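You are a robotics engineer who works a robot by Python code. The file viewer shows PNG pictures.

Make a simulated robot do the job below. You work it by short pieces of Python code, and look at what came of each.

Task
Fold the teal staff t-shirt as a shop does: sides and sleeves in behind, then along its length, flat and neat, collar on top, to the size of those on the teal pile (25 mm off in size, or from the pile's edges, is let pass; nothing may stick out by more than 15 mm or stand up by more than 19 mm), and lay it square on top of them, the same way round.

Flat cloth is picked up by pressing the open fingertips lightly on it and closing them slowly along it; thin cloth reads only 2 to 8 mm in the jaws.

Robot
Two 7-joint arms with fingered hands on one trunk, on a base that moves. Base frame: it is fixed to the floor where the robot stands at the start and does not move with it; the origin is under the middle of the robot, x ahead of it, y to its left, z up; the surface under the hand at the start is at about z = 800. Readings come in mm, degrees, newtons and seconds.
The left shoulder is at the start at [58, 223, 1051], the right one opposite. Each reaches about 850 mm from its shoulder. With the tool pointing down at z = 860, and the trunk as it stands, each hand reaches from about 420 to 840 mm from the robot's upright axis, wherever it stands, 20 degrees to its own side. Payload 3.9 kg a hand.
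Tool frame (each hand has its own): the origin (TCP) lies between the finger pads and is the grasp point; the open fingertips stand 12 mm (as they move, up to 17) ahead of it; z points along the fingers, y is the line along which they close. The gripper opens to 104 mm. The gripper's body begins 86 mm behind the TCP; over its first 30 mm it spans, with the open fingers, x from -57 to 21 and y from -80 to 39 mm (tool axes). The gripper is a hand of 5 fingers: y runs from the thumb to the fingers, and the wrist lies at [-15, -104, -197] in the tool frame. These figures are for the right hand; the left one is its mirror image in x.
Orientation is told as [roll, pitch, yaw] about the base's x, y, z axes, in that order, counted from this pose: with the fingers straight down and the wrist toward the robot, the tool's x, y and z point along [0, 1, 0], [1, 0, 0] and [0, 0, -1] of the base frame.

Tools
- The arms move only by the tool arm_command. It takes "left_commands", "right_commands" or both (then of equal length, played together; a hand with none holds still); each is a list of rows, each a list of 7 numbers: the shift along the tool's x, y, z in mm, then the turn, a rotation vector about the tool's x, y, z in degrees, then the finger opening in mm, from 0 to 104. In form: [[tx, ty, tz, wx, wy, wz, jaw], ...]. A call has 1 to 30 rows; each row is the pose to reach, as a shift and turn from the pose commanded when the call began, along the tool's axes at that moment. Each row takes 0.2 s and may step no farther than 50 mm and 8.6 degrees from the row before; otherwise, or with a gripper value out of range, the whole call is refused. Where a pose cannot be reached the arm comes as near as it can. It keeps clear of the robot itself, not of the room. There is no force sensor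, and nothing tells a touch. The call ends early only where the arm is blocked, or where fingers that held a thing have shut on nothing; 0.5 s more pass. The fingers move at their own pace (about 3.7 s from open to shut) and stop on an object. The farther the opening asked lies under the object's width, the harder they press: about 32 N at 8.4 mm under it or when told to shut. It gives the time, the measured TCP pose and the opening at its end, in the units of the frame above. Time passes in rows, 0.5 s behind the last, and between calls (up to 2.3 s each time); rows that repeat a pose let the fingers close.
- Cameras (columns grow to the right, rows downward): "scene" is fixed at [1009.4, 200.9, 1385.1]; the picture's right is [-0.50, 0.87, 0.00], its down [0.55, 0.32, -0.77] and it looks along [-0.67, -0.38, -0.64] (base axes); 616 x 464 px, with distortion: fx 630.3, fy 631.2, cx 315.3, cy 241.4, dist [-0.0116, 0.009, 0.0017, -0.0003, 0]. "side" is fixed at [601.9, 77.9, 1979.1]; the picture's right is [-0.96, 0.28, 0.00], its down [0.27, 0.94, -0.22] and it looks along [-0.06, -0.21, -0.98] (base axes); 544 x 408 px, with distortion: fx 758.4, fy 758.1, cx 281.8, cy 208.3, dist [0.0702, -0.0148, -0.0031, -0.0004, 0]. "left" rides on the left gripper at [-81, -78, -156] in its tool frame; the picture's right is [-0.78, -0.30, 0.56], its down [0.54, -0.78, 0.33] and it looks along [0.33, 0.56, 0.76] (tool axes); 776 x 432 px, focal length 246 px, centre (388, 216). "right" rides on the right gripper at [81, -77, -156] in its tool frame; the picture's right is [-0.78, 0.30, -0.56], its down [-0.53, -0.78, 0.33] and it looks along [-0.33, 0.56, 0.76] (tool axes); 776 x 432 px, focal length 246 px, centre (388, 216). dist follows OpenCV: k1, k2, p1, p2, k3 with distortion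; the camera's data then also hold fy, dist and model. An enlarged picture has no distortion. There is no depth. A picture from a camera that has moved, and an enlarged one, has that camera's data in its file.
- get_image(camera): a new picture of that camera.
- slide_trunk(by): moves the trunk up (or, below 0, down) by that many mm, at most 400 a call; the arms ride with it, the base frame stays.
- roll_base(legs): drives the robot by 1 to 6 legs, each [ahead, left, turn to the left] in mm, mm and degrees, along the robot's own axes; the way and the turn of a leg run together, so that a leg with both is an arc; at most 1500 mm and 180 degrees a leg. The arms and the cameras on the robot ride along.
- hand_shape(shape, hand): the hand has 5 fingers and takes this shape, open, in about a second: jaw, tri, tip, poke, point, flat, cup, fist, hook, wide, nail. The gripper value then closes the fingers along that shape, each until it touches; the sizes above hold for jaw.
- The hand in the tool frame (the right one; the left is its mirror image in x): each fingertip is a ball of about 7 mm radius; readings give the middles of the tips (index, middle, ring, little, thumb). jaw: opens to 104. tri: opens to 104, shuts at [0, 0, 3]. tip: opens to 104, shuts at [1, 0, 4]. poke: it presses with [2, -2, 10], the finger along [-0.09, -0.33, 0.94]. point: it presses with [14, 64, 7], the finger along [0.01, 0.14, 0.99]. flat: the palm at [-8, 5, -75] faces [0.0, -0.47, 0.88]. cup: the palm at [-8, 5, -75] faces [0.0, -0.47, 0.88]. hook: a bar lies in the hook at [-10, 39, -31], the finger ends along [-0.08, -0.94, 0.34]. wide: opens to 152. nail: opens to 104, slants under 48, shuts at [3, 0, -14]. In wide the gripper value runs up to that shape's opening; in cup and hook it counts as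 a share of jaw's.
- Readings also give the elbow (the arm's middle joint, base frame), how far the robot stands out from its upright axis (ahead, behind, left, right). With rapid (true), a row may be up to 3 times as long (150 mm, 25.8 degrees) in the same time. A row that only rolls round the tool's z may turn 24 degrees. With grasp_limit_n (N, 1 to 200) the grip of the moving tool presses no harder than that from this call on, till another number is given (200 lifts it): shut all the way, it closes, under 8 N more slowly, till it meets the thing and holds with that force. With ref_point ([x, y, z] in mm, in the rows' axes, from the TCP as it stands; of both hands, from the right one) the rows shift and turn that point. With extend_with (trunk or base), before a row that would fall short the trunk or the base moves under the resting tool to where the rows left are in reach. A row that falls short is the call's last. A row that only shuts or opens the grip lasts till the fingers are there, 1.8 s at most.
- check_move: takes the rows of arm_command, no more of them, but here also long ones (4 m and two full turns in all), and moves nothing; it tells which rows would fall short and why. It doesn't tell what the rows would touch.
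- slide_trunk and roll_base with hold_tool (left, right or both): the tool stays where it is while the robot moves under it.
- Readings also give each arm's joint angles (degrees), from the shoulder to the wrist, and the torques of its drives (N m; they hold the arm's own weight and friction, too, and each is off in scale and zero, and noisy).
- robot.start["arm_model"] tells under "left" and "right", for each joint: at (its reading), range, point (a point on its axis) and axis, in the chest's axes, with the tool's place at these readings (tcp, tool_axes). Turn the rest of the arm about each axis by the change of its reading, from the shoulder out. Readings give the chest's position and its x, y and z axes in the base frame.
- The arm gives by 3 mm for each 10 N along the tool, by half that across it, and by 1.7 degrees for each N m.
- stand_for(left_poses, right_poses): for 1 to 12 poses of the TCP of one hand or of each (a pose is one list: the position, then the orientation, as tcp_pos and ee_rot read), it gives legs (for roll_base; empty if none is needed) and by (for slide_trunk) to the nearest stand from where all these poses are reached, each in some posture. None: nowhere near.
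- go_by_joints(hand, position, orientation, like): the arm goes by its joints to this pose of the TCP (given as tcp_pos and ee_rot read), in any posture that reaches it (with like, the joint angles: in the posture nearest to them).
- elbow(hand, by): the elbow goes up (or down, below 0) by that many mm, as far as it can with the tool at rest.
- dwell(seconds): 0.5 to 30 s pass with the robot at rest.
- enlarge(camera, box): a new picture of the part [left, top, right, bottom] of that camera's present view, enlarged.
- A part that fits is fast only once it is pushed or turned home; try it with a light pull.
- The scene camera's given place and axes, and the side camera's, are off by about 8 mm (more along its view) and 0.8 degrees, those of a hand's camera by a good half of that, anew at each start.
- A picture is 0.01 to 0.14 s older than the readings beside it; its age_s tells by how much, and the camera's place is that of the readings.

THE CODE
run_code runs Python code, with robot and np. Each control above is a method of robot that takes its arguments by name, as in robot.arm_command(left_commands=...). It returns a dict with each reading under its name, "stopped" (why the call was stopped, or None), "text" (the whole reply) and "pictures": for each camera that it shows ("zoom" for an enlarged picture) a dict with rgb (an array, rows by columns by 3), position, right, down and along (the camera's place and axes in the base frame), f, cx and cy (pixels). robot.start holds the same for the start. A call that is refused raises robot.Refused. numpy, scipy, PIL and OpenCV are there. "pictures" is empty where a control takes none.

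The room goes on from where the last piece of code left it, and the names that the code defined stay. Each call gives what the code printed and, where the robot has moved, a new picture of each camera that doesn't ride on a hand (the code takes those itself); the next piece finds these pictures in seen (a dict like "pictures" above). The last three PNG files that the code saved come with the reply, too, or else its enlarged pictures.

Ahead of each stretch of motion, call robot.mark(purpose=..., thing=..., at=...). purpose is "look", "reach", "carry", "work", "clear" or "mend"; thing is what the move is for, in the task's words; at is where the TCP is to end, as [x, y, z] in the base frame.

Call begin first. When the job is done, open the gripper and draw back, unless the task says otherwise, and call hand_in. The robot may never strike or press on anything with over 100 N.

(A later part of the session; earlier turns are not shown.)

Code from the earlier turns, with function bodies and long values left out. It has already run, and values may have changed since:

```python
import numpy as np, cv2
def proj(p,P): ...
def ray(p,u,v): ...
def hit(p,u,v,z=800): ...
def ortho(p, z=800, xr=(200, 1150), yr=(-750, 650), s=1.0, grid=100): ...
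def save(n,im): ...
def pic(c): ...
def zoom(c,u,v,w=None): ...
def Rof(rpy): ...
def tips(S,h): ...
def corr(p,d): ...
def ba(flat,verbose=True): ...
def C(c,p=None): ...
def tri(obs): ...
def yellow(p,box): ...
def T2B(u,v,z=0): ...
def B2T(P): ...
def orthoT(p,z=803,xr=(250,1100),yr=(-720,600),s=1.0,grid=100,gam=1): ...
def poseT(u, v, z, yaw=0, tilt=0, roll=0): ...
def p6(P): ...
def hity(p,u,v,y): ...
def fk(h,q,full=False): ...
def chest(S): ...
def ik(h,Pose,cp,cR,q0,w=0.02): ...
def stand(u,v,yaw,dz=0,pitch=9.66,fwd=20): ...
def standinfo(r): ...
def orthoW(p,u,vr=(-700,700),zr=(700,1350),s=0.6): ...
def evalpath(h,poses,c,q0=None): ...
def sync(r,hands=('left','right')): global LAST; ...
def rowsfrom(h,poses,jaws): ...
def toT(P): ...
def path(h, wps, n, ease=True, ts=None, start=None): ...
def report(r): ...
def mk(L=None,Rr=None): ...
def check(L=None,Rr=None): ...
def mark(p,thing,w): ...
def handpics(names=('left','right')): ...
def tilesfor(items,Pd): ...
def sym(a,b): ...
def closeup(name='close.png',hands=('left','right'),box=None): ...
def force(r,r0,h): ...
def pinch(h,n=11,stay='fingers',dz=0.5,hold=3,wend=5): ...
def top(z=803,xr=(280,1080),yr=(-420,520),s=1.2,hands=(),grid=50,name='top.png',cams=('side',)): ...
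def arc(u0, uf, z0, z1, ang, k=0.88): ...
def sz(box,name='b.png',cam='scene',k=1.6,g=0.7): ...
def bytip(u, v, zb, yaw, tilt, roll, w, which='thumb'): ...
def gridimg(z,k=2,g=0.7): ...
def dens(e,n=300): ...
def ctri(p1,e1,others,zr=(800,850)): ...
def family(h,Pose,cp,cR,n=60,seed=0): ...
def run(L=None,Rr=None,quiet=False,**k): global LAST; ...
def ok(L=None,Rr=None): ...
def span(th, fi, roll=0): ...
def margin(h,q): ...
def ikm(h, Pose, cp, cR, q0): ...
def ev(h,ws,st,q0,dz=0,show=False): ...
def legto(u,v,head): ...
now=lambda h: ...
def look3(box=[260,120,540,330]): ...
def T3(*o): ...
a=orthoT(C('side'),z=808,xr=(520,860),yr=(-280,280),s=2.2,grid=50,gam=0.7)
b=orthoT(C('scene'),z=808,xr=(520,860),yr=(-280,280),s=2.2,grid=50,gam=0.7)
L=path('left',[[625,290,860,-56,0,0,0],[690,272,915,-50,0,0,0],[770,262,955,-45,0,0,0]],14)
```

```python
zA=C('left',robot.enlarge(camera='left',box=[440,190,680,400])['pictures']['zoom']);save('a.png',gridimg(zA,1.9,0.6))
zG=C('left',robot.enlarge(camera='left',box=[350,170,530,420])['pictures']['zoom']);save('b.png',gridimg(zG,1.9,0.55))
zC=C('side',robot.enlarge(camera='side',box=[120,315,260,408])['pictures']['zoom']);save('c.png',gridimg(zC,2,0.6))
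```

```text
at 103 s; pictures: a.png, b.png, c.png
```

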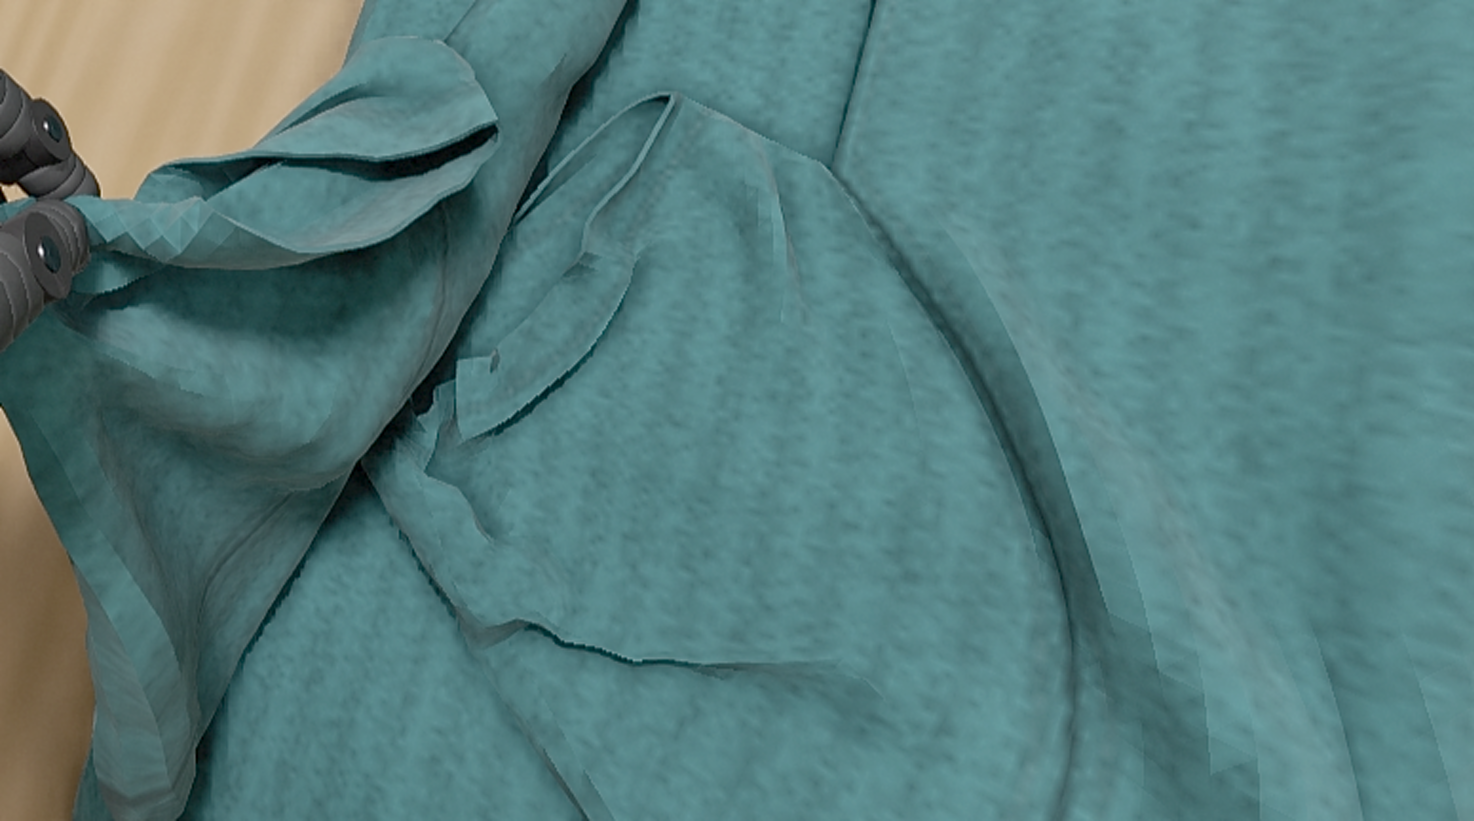

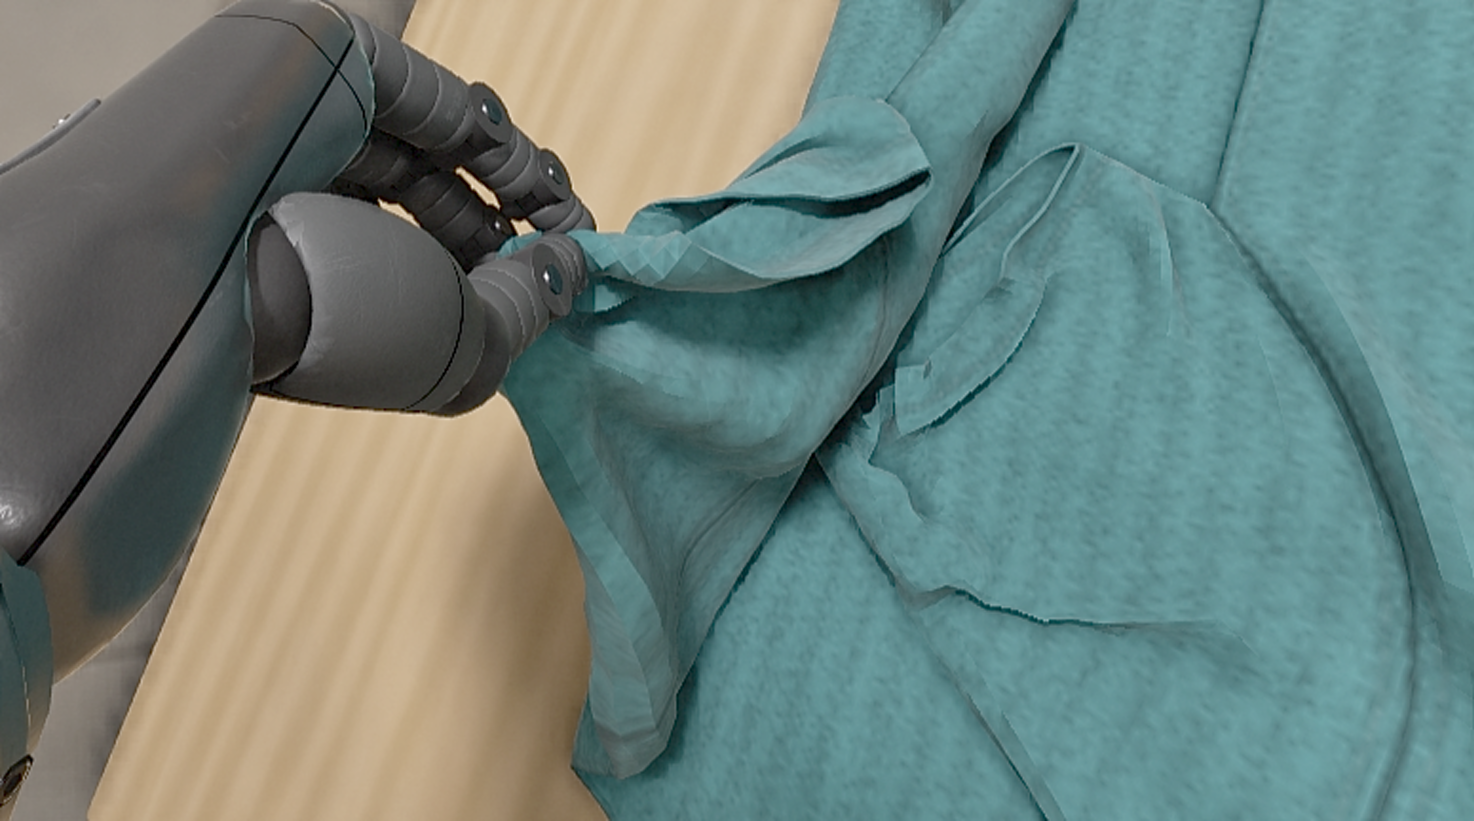

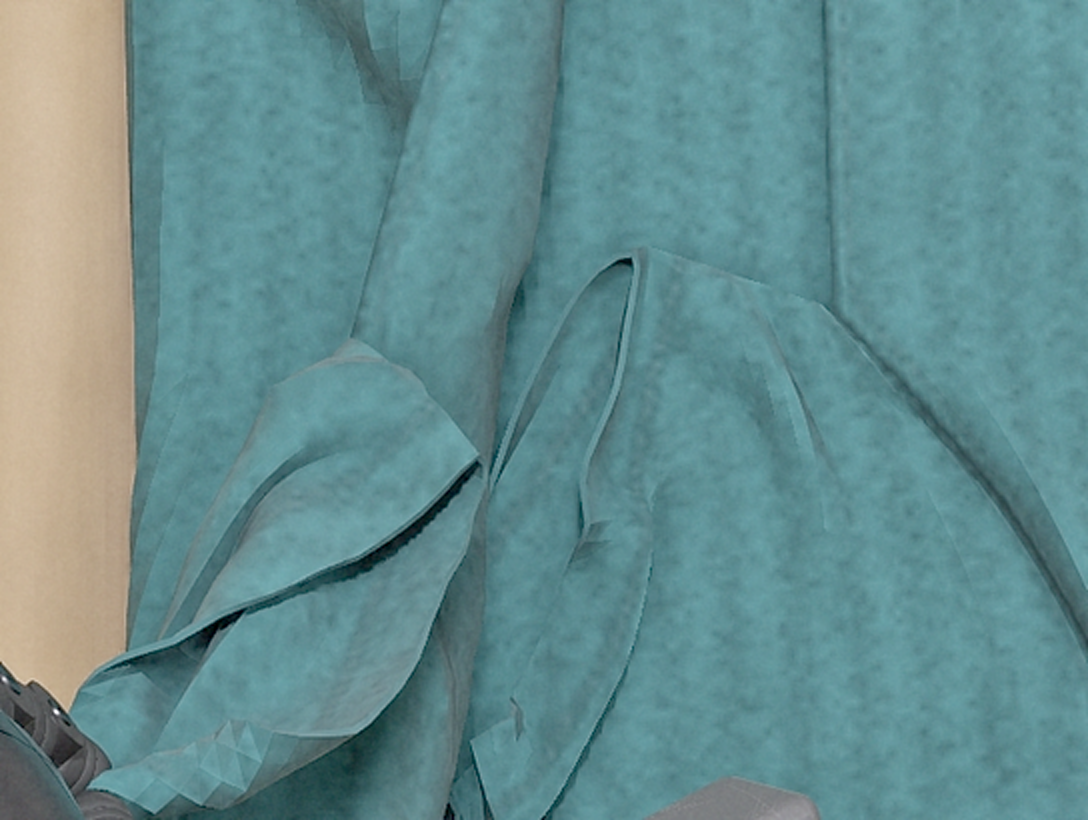

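```python
zB=C('scene',robot.enlarge(camera='scene',box=[0,255,130,350])['pictures']['zoom']);save('b.png',gridimg(zB,2,0.5))
zD=C('right',robot.enlarge(camera='right',box=[320,150,460,280])['pictures']['zoom']);save('a.png',gridimg(zD,1.9,0.5))
zC=C('side',robot.enlarge(camera='side',box=[115,85,225,165])['pictures']['zoom']);save('c.png',gridimg(zC,2,0.5))
```

```text
at 103 s; pictures: b.png, a.png, c.png
```

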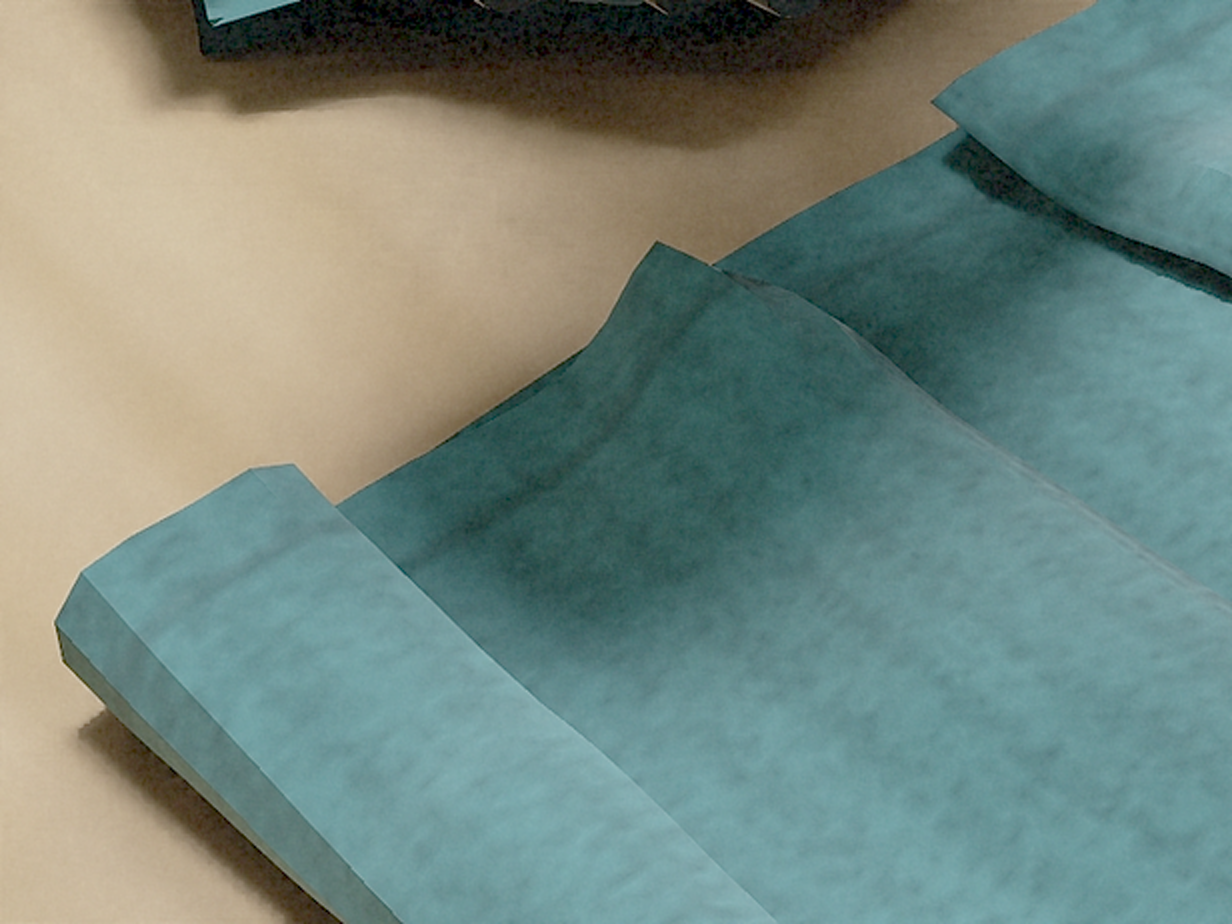

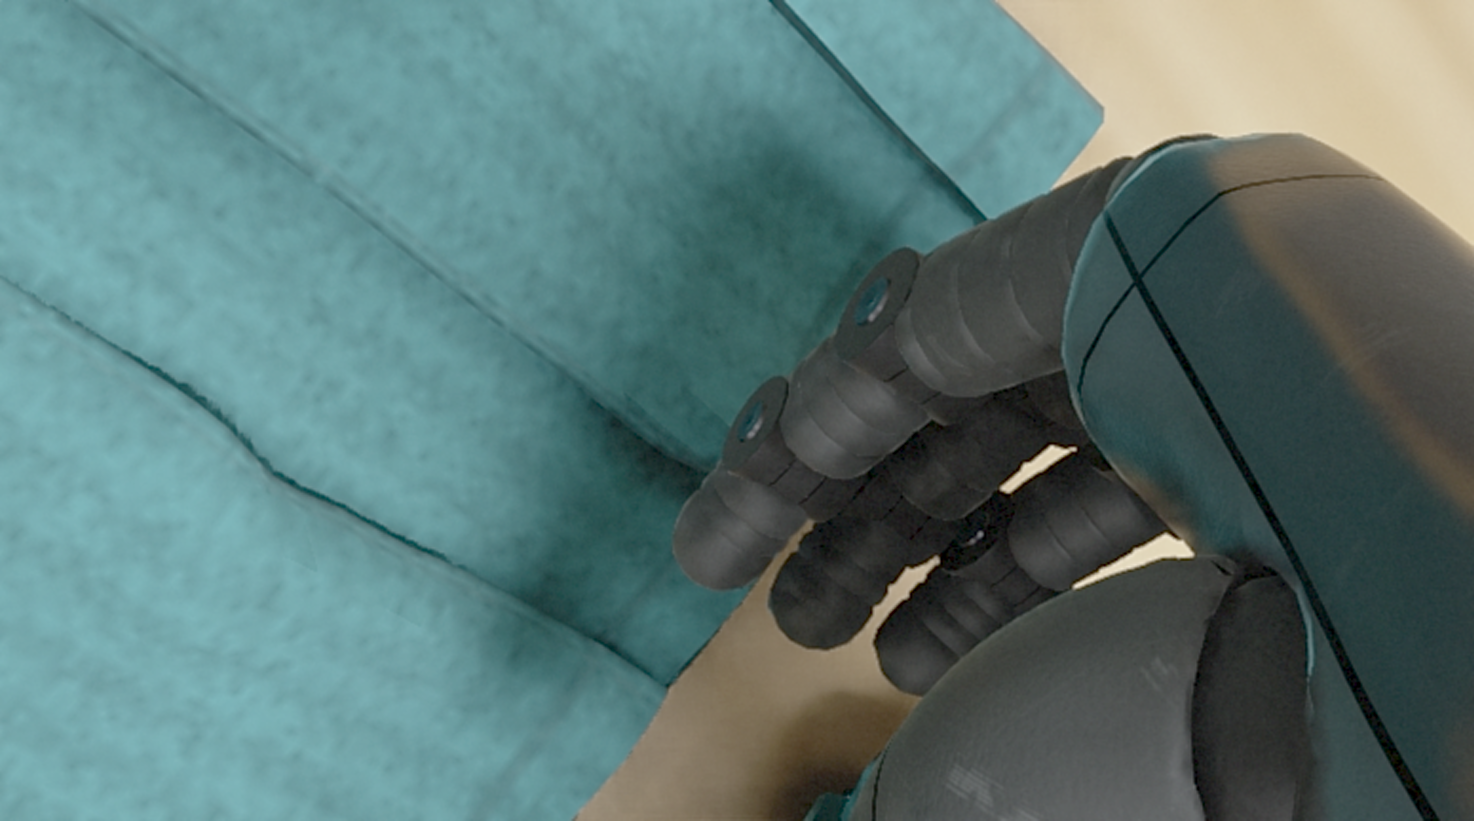

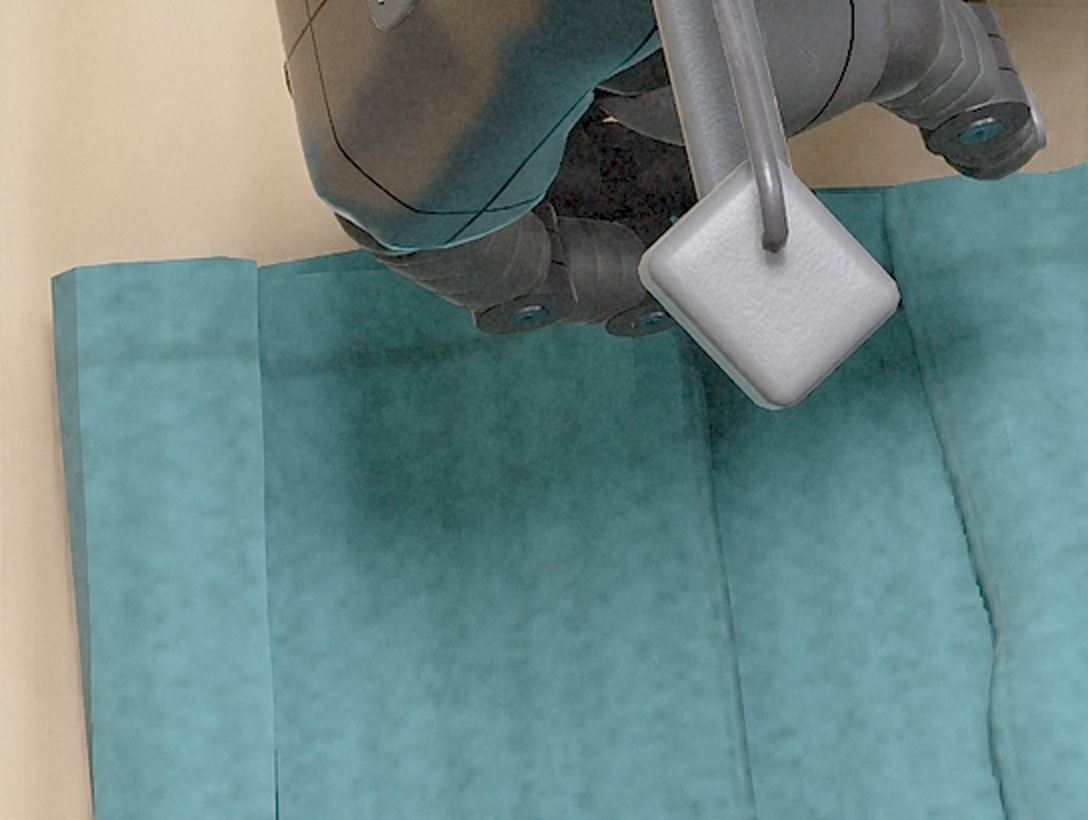

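```python
A0=span((689,-211,805.5),(743,-203,807.5));print(np.round(A0,1))
Rr=path('right',[[700,-203,862,8,-10,0,38],[*A0[:2],A0[2]+18,*A0[3:]],A0],12,ts=[0,0.4,0.72,1])
if ok(None,Rr):
    mark('mend','hem corner of the far flap of the teal t-shirt',A0)
    r=run(None,Rr);closeup(hands=('right',),box=[250,150,510,360]);sz([0,240,150,350])
```

```text
[ 715.9 -207.   816.8    8.4    2.8    0.    39.7]
every row is in reach
t 105.8 stopped None base [180.7  11. ] -14.4 chest [198.2, -37.9, 1058.5]
left meas [770.4 260.1 954.4 -45.   -0.2   0.3] cmd [770. 262. 955. -45.  -0.   0.] w 2.2 
   tipbottom [942.3 946.5 946.7 960.2 949. ] tq [8.93, 2.33, 10.19, -0.46, 0.17, 0.88, 0.09] q [ 91.  76. -61.  98.  96. -74.  -9.]
right meas [ 716.4 -208.7  816.8    8.4    2.5   -0.1] cmd [ 715.9 -207.   816.8    8.4    2.8   -0. ] w 38.9 
   tipbottom [806.4 807.9 810.4 823.5 806. ] tq [16.54, -1.19, 7.06, 0.33, -0.54, -0.6, 0.18] q [ 103.   36. -102.  103. -122.   53. -123.]
at 106 s; pictures: scene, side, close.png, b.png
```

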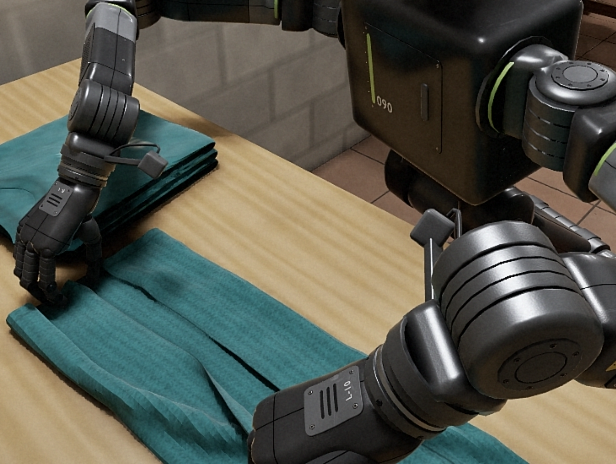

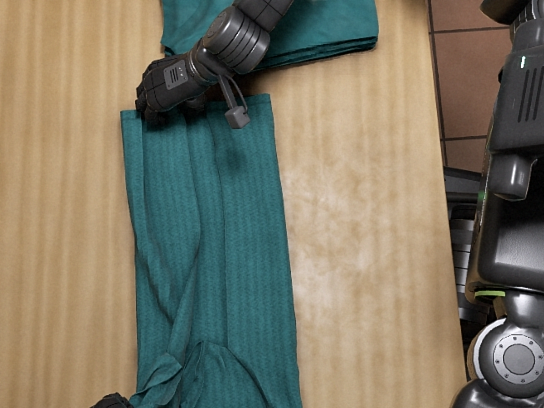

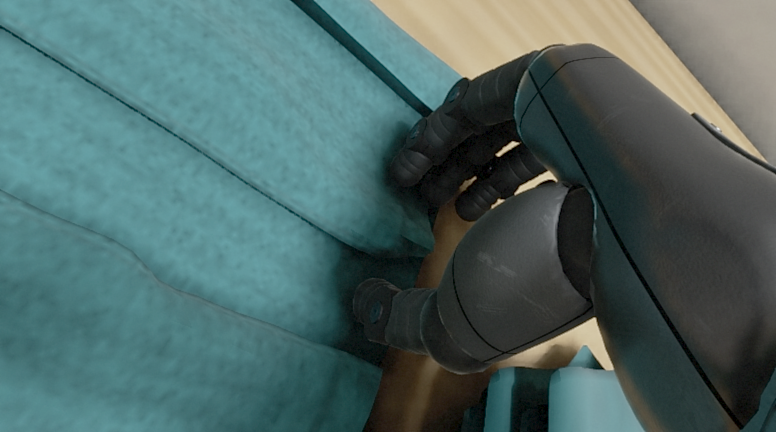

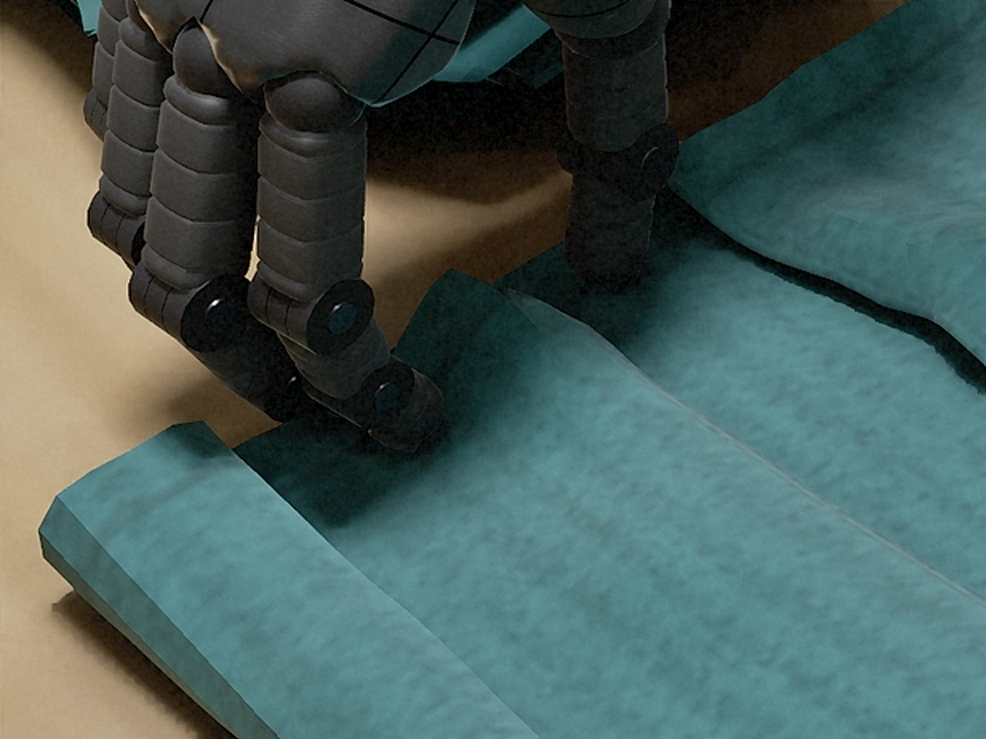

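```python
A=pinch('right',n=10,stay=1,dz=0.3,hold=2);e=A[-1].copy()
up=[e+np.array([2,0,5,0,0,0,0])*k for k in(1,2,3,4)]
r=run(None,np.vstack([A,up]));print(r['right_fingertips']);closeup(hands=('right',),box=[270,170,490,350]);sz([0,240,150,350])
```

```text
t 109.6 stopped None base [180.7  11. ] -14.4 chest [198.3, -37.8, 1058.5]
left meas [770.3 260.1 954.6 -45.   -0.2   0.3] cmd [770. 262. 955. -45.  -0.   0.] w 2.2 
   tipbottom [942.5 946.7 946.9 960.4 949.2] tq [8.49, 3.36, 10.53, -0.73, 0.17, 0.9, 0.04] q [ 91.  76. -61.  98.  96. -74.  -9.]
right meas [ 741.4 -205.4  837.3    8.4    2.6   -0.1] cmd [ 741.  -204.5  837.1    8.4    2.8   -0. ] w 6.1 
   tipbottom [826.4 827.2 829.7 843.6 830.8] tq [17.32, -1.09, 6.94, 0.13, -0.5, -0.53, 0.21] q [ 105.   33. -101.   97. -118.   53. -127.]
[[8.2, 13.3, 4.5], [-12.3, 12.0, 3.7], [-26.7, 6.2, 0.9], [-42.9, 8.7, -12.8], [2.5, -2.1, -0.6]]
at 110 s; pictures: scene, side, close.png, b.png
```

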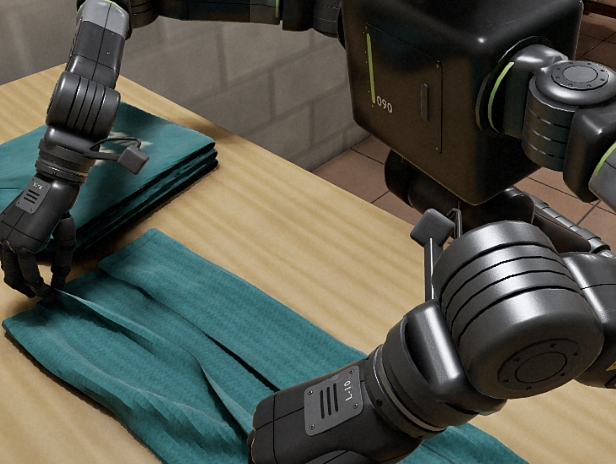

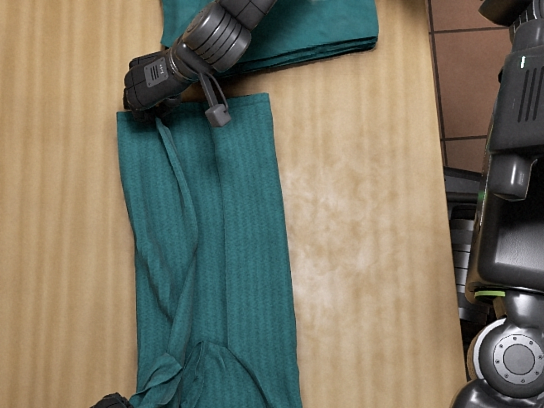

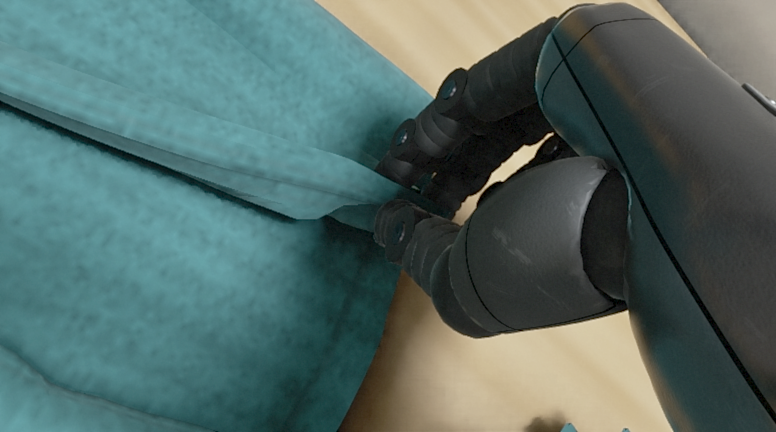

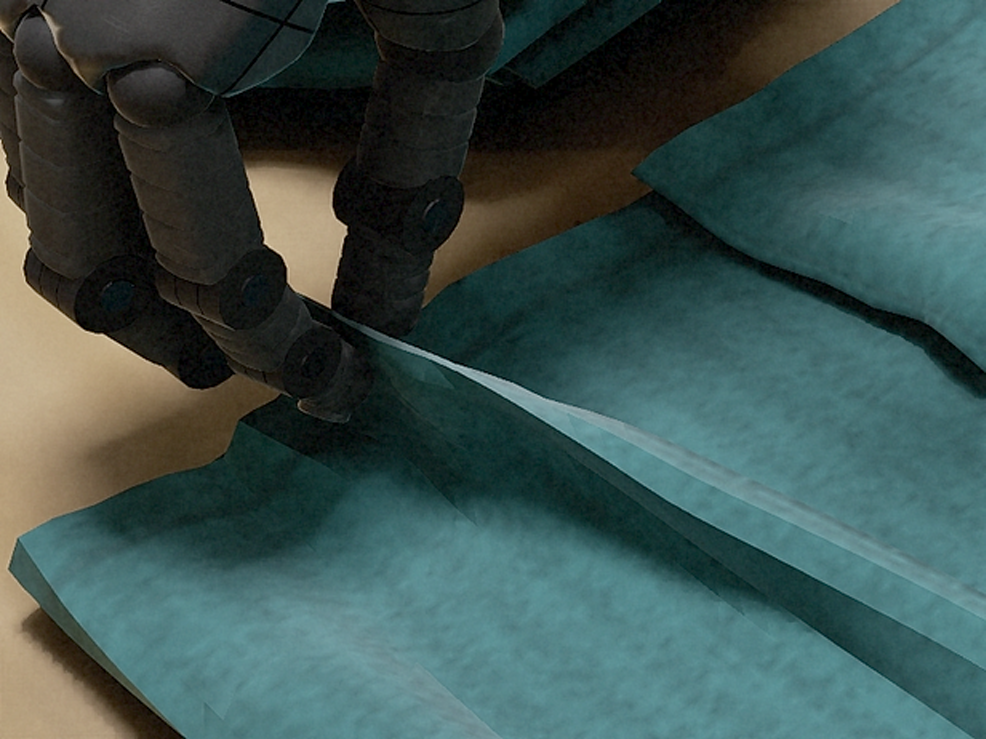

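```python
L=path('left',[[830,264,965,-38,0,0,0],[905,270,940,-25,0,0,0],[968,274,885,-12,0,0,0],[996,276,838,-5,0,0,0]],22,ts=[0,0.25,0.5,0.76,1])
Rr=path('right',[[778,-205,868,6,0,0,0],[825,-205,874,4,-3,0,0],[868,-206,856,2,-5,0,0],[888,-207,830,1,-5,0,0]],22,ts=[0,0.25,0.5,0.76,1])
if ok(L,Rr):
    mark('mend','far flap and sleeve of the teal t-shirt',L[-1])
    r=run(L,Rr);P2=handpics()
    save('a.png',orthoT(C('side'),z=805,xr=(520,1010),yr=(-280,280),s=1.8,grid=50,gam=0.7))
```

```text
every row is in reach
t 115.4 stopped None base [180.7  11. ] -14.4 chest [200.0, -38.5, 1057.2]
left meas [996.4 274.8 838.9  -5.2  -0.2   0.2] cmd [996. 276. 838.  -5.  -0.   0.] w 2.2 
   tipbottom [826.8 831.  831.2 844.6 833.5] tq [15.23, 2.0, 6.72, 1.12, 0.05, 0.89, 0.04] q [ 92.  42. -72.  42.  71. -58.   9.]
right meas [ 887.6 -208.   829.4    1.2   -5.    -0.1] cmd [ 888. -207.  830.    1.   -5.    0.] w 5.2 
   tipbottom [816.1 817.7 820.3 833.3 822.7] tq [21.89, -0.12, 3.18, 0.13, -0.3, -0.65, 0.26] q [ 100.    2.  -95.   33.  -96.   57. -161.]
at 116 s; pictures: scene, side, left.png, right.png, a.png
```

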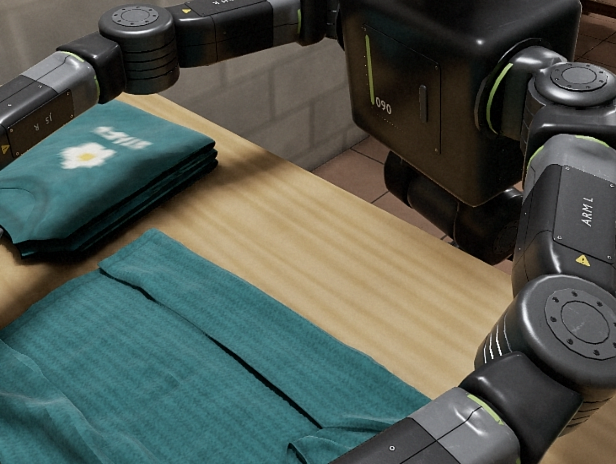

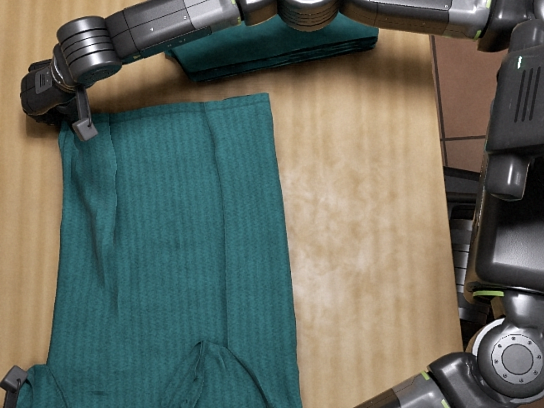

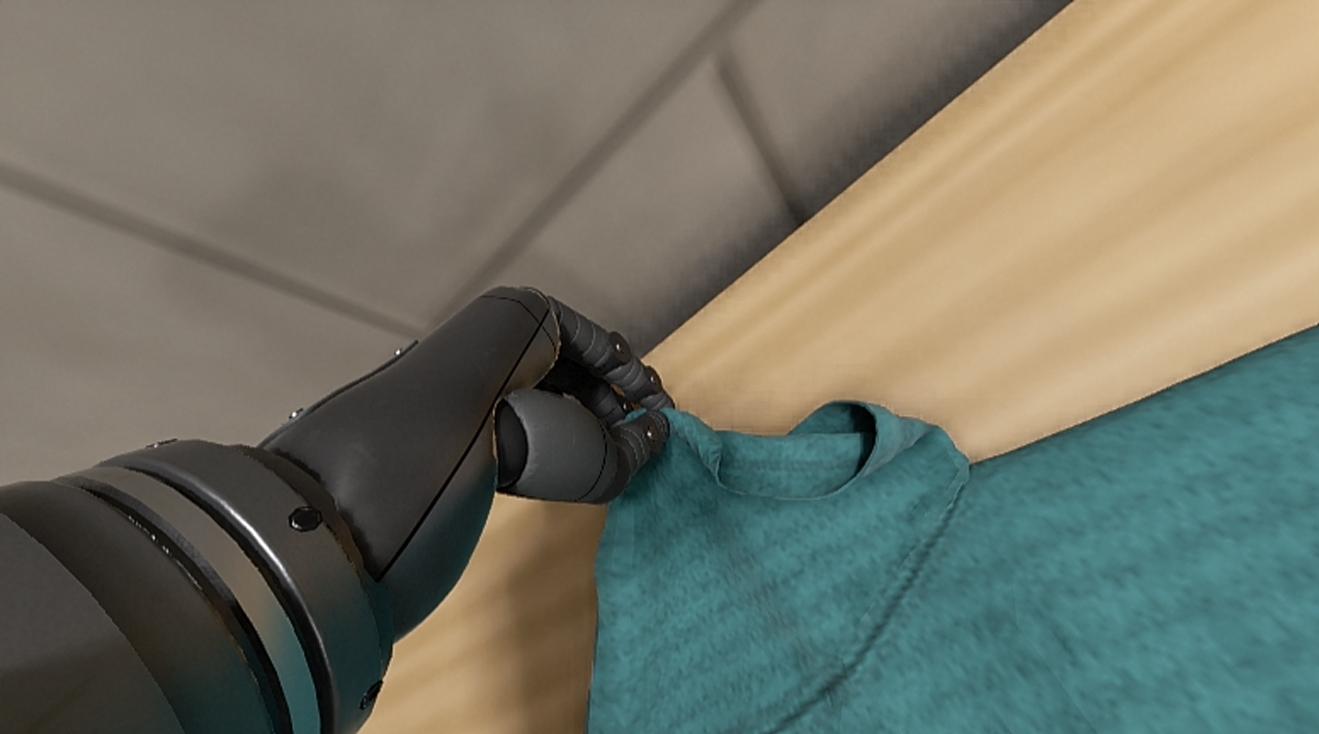

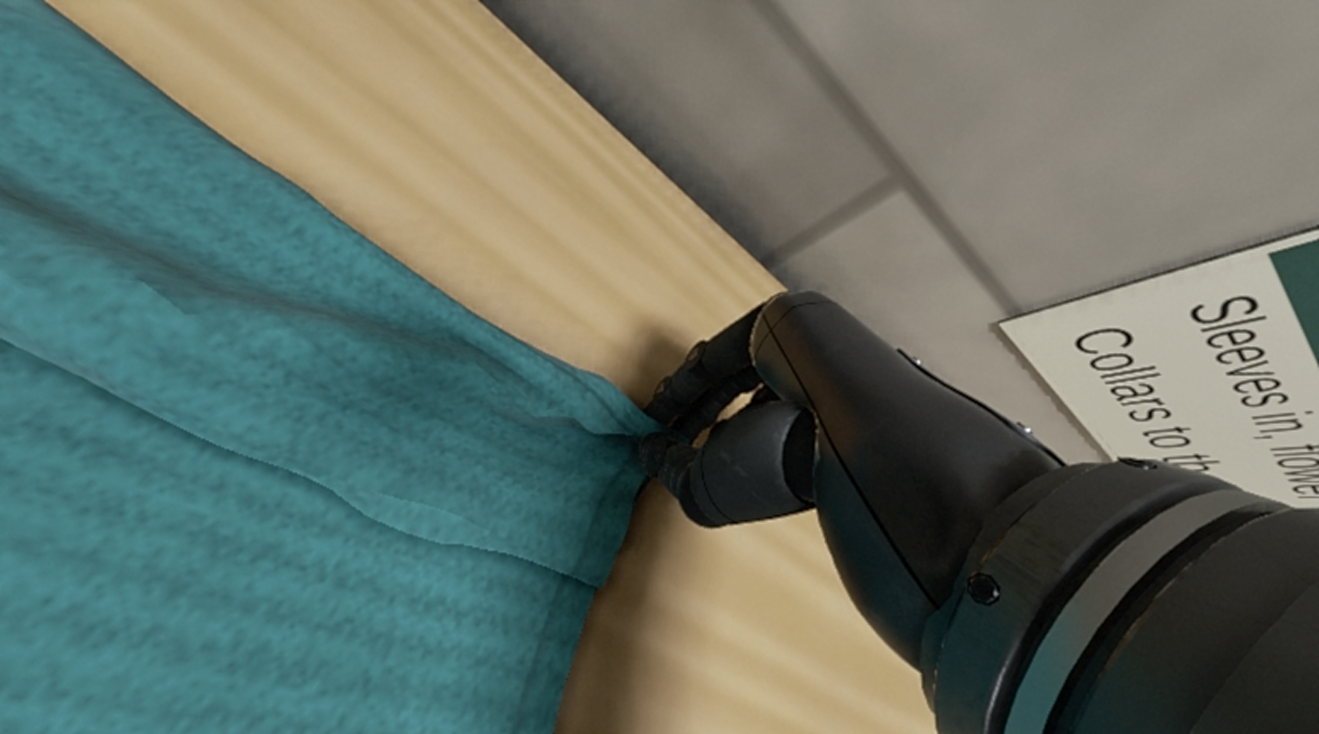

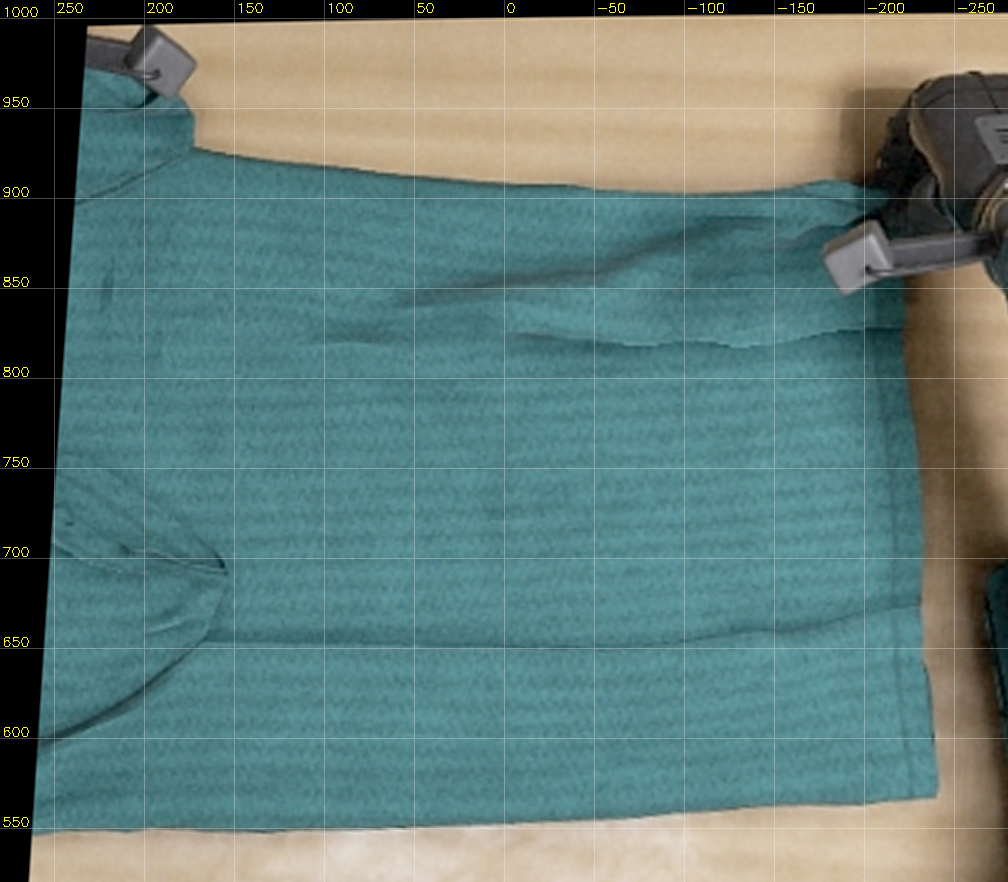

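```python
L=path('left',[[1003,277,830,-3,2,0,0],[1012,279,828,0,4,0,12],[1022,281,834,4,6,0,36],[1010,281,862,6,4,0,44]],14,ts=[0,0.2,0.42,0.72,1],ease=False)
Rr=path('right',[[900,-212,827,1,0,0,0],[910,-216,824,1,4,0,0]],14,ts=[0,0.4,1])
if ok(L,Rr):
    r=run(L,Rr)
    save('a.png',np.hstack([orthoT(C('left'),z=803,xr=(760,1090),yr=(120,450),s=1.8,grid=50,gam=0.7),orthoT(C('side'),z=805,xr=(680,1010),yr=(-280,250),s=1.8,grid=50,gam=0.7)]))
    closeup(box=[280,140,600,380])
```

```text
every row is in reach
t 118.9 stopped None base [180.7  11. ] -14.4 chest [199.9, -38.7, 1057.2]
left meas [1010.3  279.   862.1    6.2    4.1    0.1] cmd [1010.  281.  862.    6.    4.    0.] w 41.8 
   tipbottom [853.5 853.  857.8 869.  849.7] tq [15.49, 1.9, 7.01, 0.99, -0.16, 0.79, 0.01] q [ 93.  42. -73.  45.  60. -58.  27.]
right meas [ 909.7 -217.5  823.7    0.9    3.9    0.2] cmd [ 910. -216.  824.    1.    4.    0.] w 5.2 
   tipbottom [812.5 813.8 815.3 828.5 816.6] tq [21.29, -0.94, 4.05, -0.29, -0.27, -0.91, 0.22] q [  98.    5.  -96.   39. -102.   46. -155.]
at 119 s; pictures: scene, side, a.png, close.png
```

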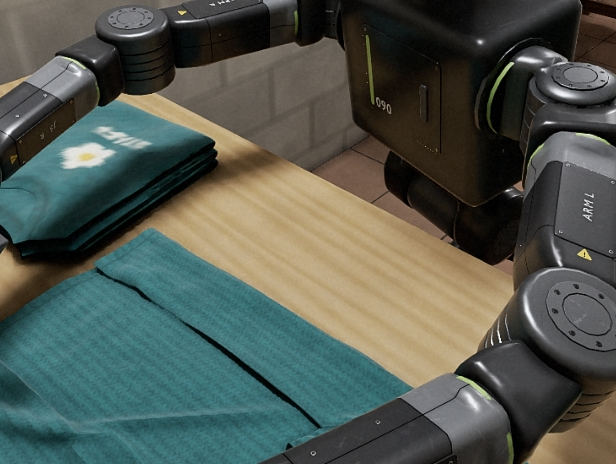

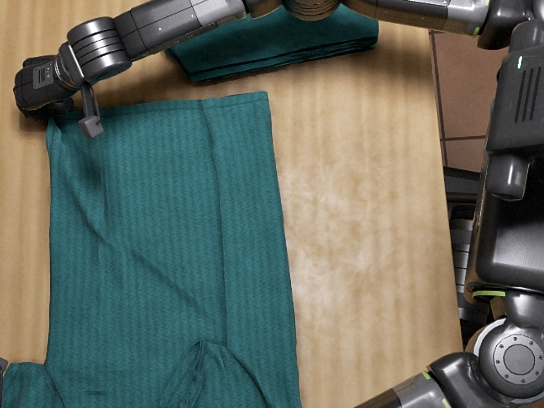

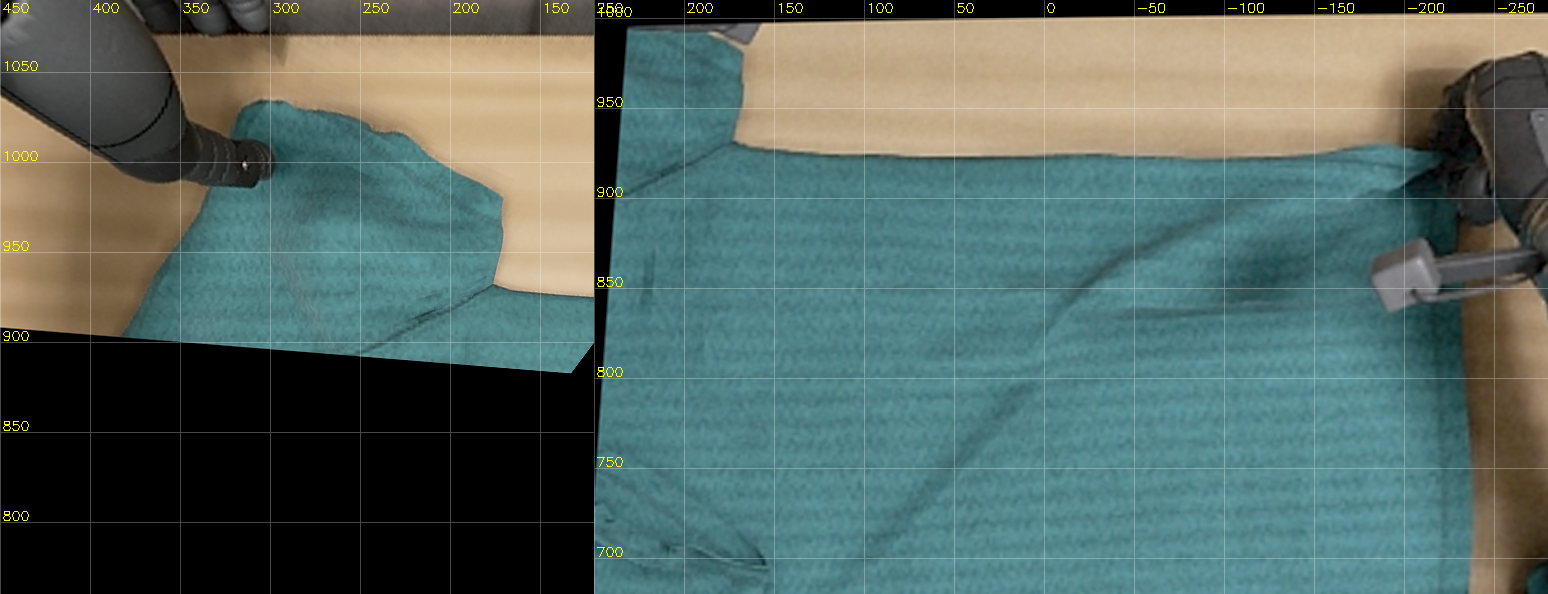

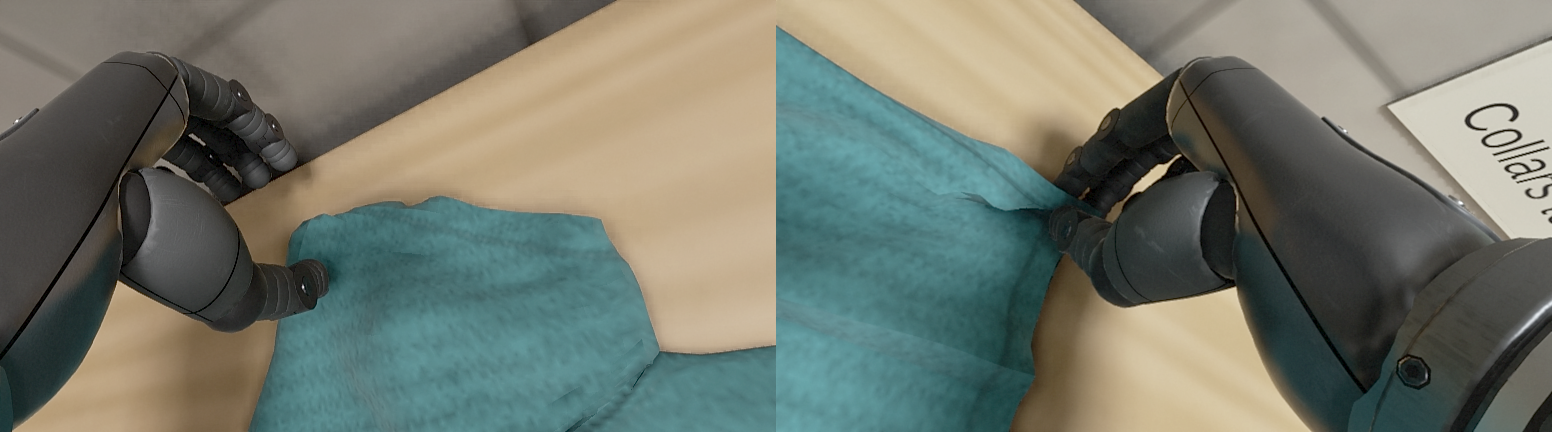

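```python
A0=span((987,279,800),(1038,284,799.5));print(np.round(A0,1))
Ld=path('left',[[*A0[:2],A0[2]+16,*A0[3:]],A0],7,ts=[0,0.6,1])
if ok(Ld,None):
    mark('reach','far sleeve of the teal t-shirt',A0)
    r=run(Ld,None);closeup(hands=('left',),box=[280,160,540,350])
```

```text
[1012.5  281.5  810.1    5.6    0.2    0.    36.2]
every row is in reach
t 120.7 stopped None base [180.7  11. ] -14.4 chest [199.0, -38.7, 1057.4]
left meas [1013.1  279.5  813.9    5.8    0.3   -0.1] cmd [1012.5  281.5  810.1    5.6    0.2    0. ] w 36.5 
   tipbottom [802.8 803.8 807.3 818.7 804. ] tq [13.08, 1.3, 4.43, 0.44, 0.05, 0.38, 0.02] q [ 90.  36. -71.  33.  63. -55.  19.]
right meas [ 909.1 -217.8  824.1    0.9    3.9    0.2] cmd [ 910. -216.  824.    1.    4.    0.] w 5.2 
   tipbottom [812.9 814.2 815.7 828.9 817. ] tq [21.37, -0.8, 4.16, -0.36, -0.23, -0.93, 0.17] q [  98.    5.  -96.   38. -102.   46. -155.]
at 121 s; pictures: scene, side, close.png
```

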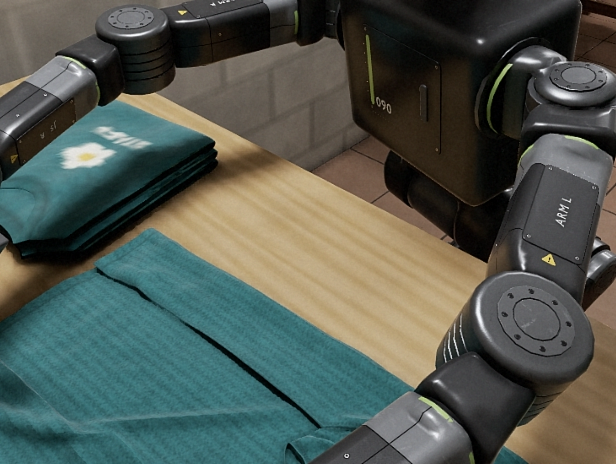

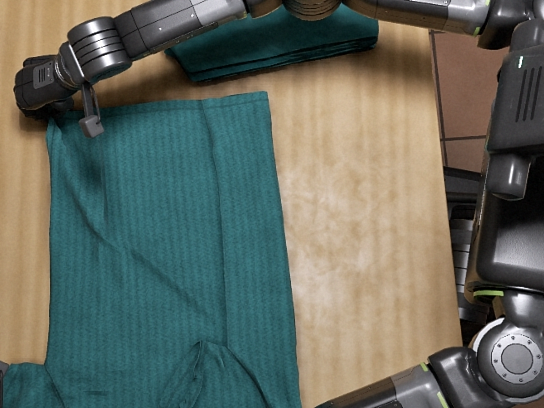

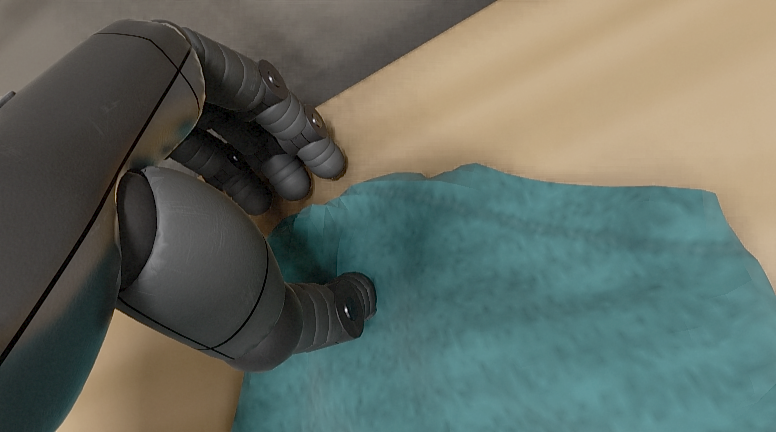

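```python
A=pinch('left',n=10,stay=-1.1,dz=0,hold=3);A[:,4]-=np.minimum(np.arange(1,len(A)+1),3)*0.8
r=run(A,None,grasp_limit_n=12);print(r['left_fingertips']);closeup(hands=('left',),box=[300,190,500,330])
```

```text
t 123.9 stopped None base [180.7  11. ] -14.4 chest [199.5, -38.7, 1057.2]
left meas [995.7 277.7 812.4   5.8  -2.2   0.1] cmd [995.4 279.8 810.1   5.6  -2.2   0. ] w 7.4 
   tipbottom [800.4 802.5 805.4 817.1 804.2] tq [13.65, 2.59, 5.43, 0.28, -0.06, 0.34, 0.0] q [ 91.  40. -75.  40.  65. -58.  23.]
right meas [ 909.5 -217.4  823.8    0.9    3.9    0.2] cmd [ 910. -216.  824.    1.    4.    0.] w 5.2 
   tipbottom [812.6 813.9 815.4 828.6 816.7] tq [21.76, -0.5, 4.4, -0.23, -0.31, -0.9, 0.21] q [  98.    5.  -96.   39. -102.   46. -155.]
[[-6.5, 10.9, 4.6], [11.5, 9.0, 2.6], [27.0, 6.3, -0.2], [42.4, 8.1, -11.9], [-1.3, -3.9, 1.3]]
at 124 s; pictures: scene, side, close.png
```

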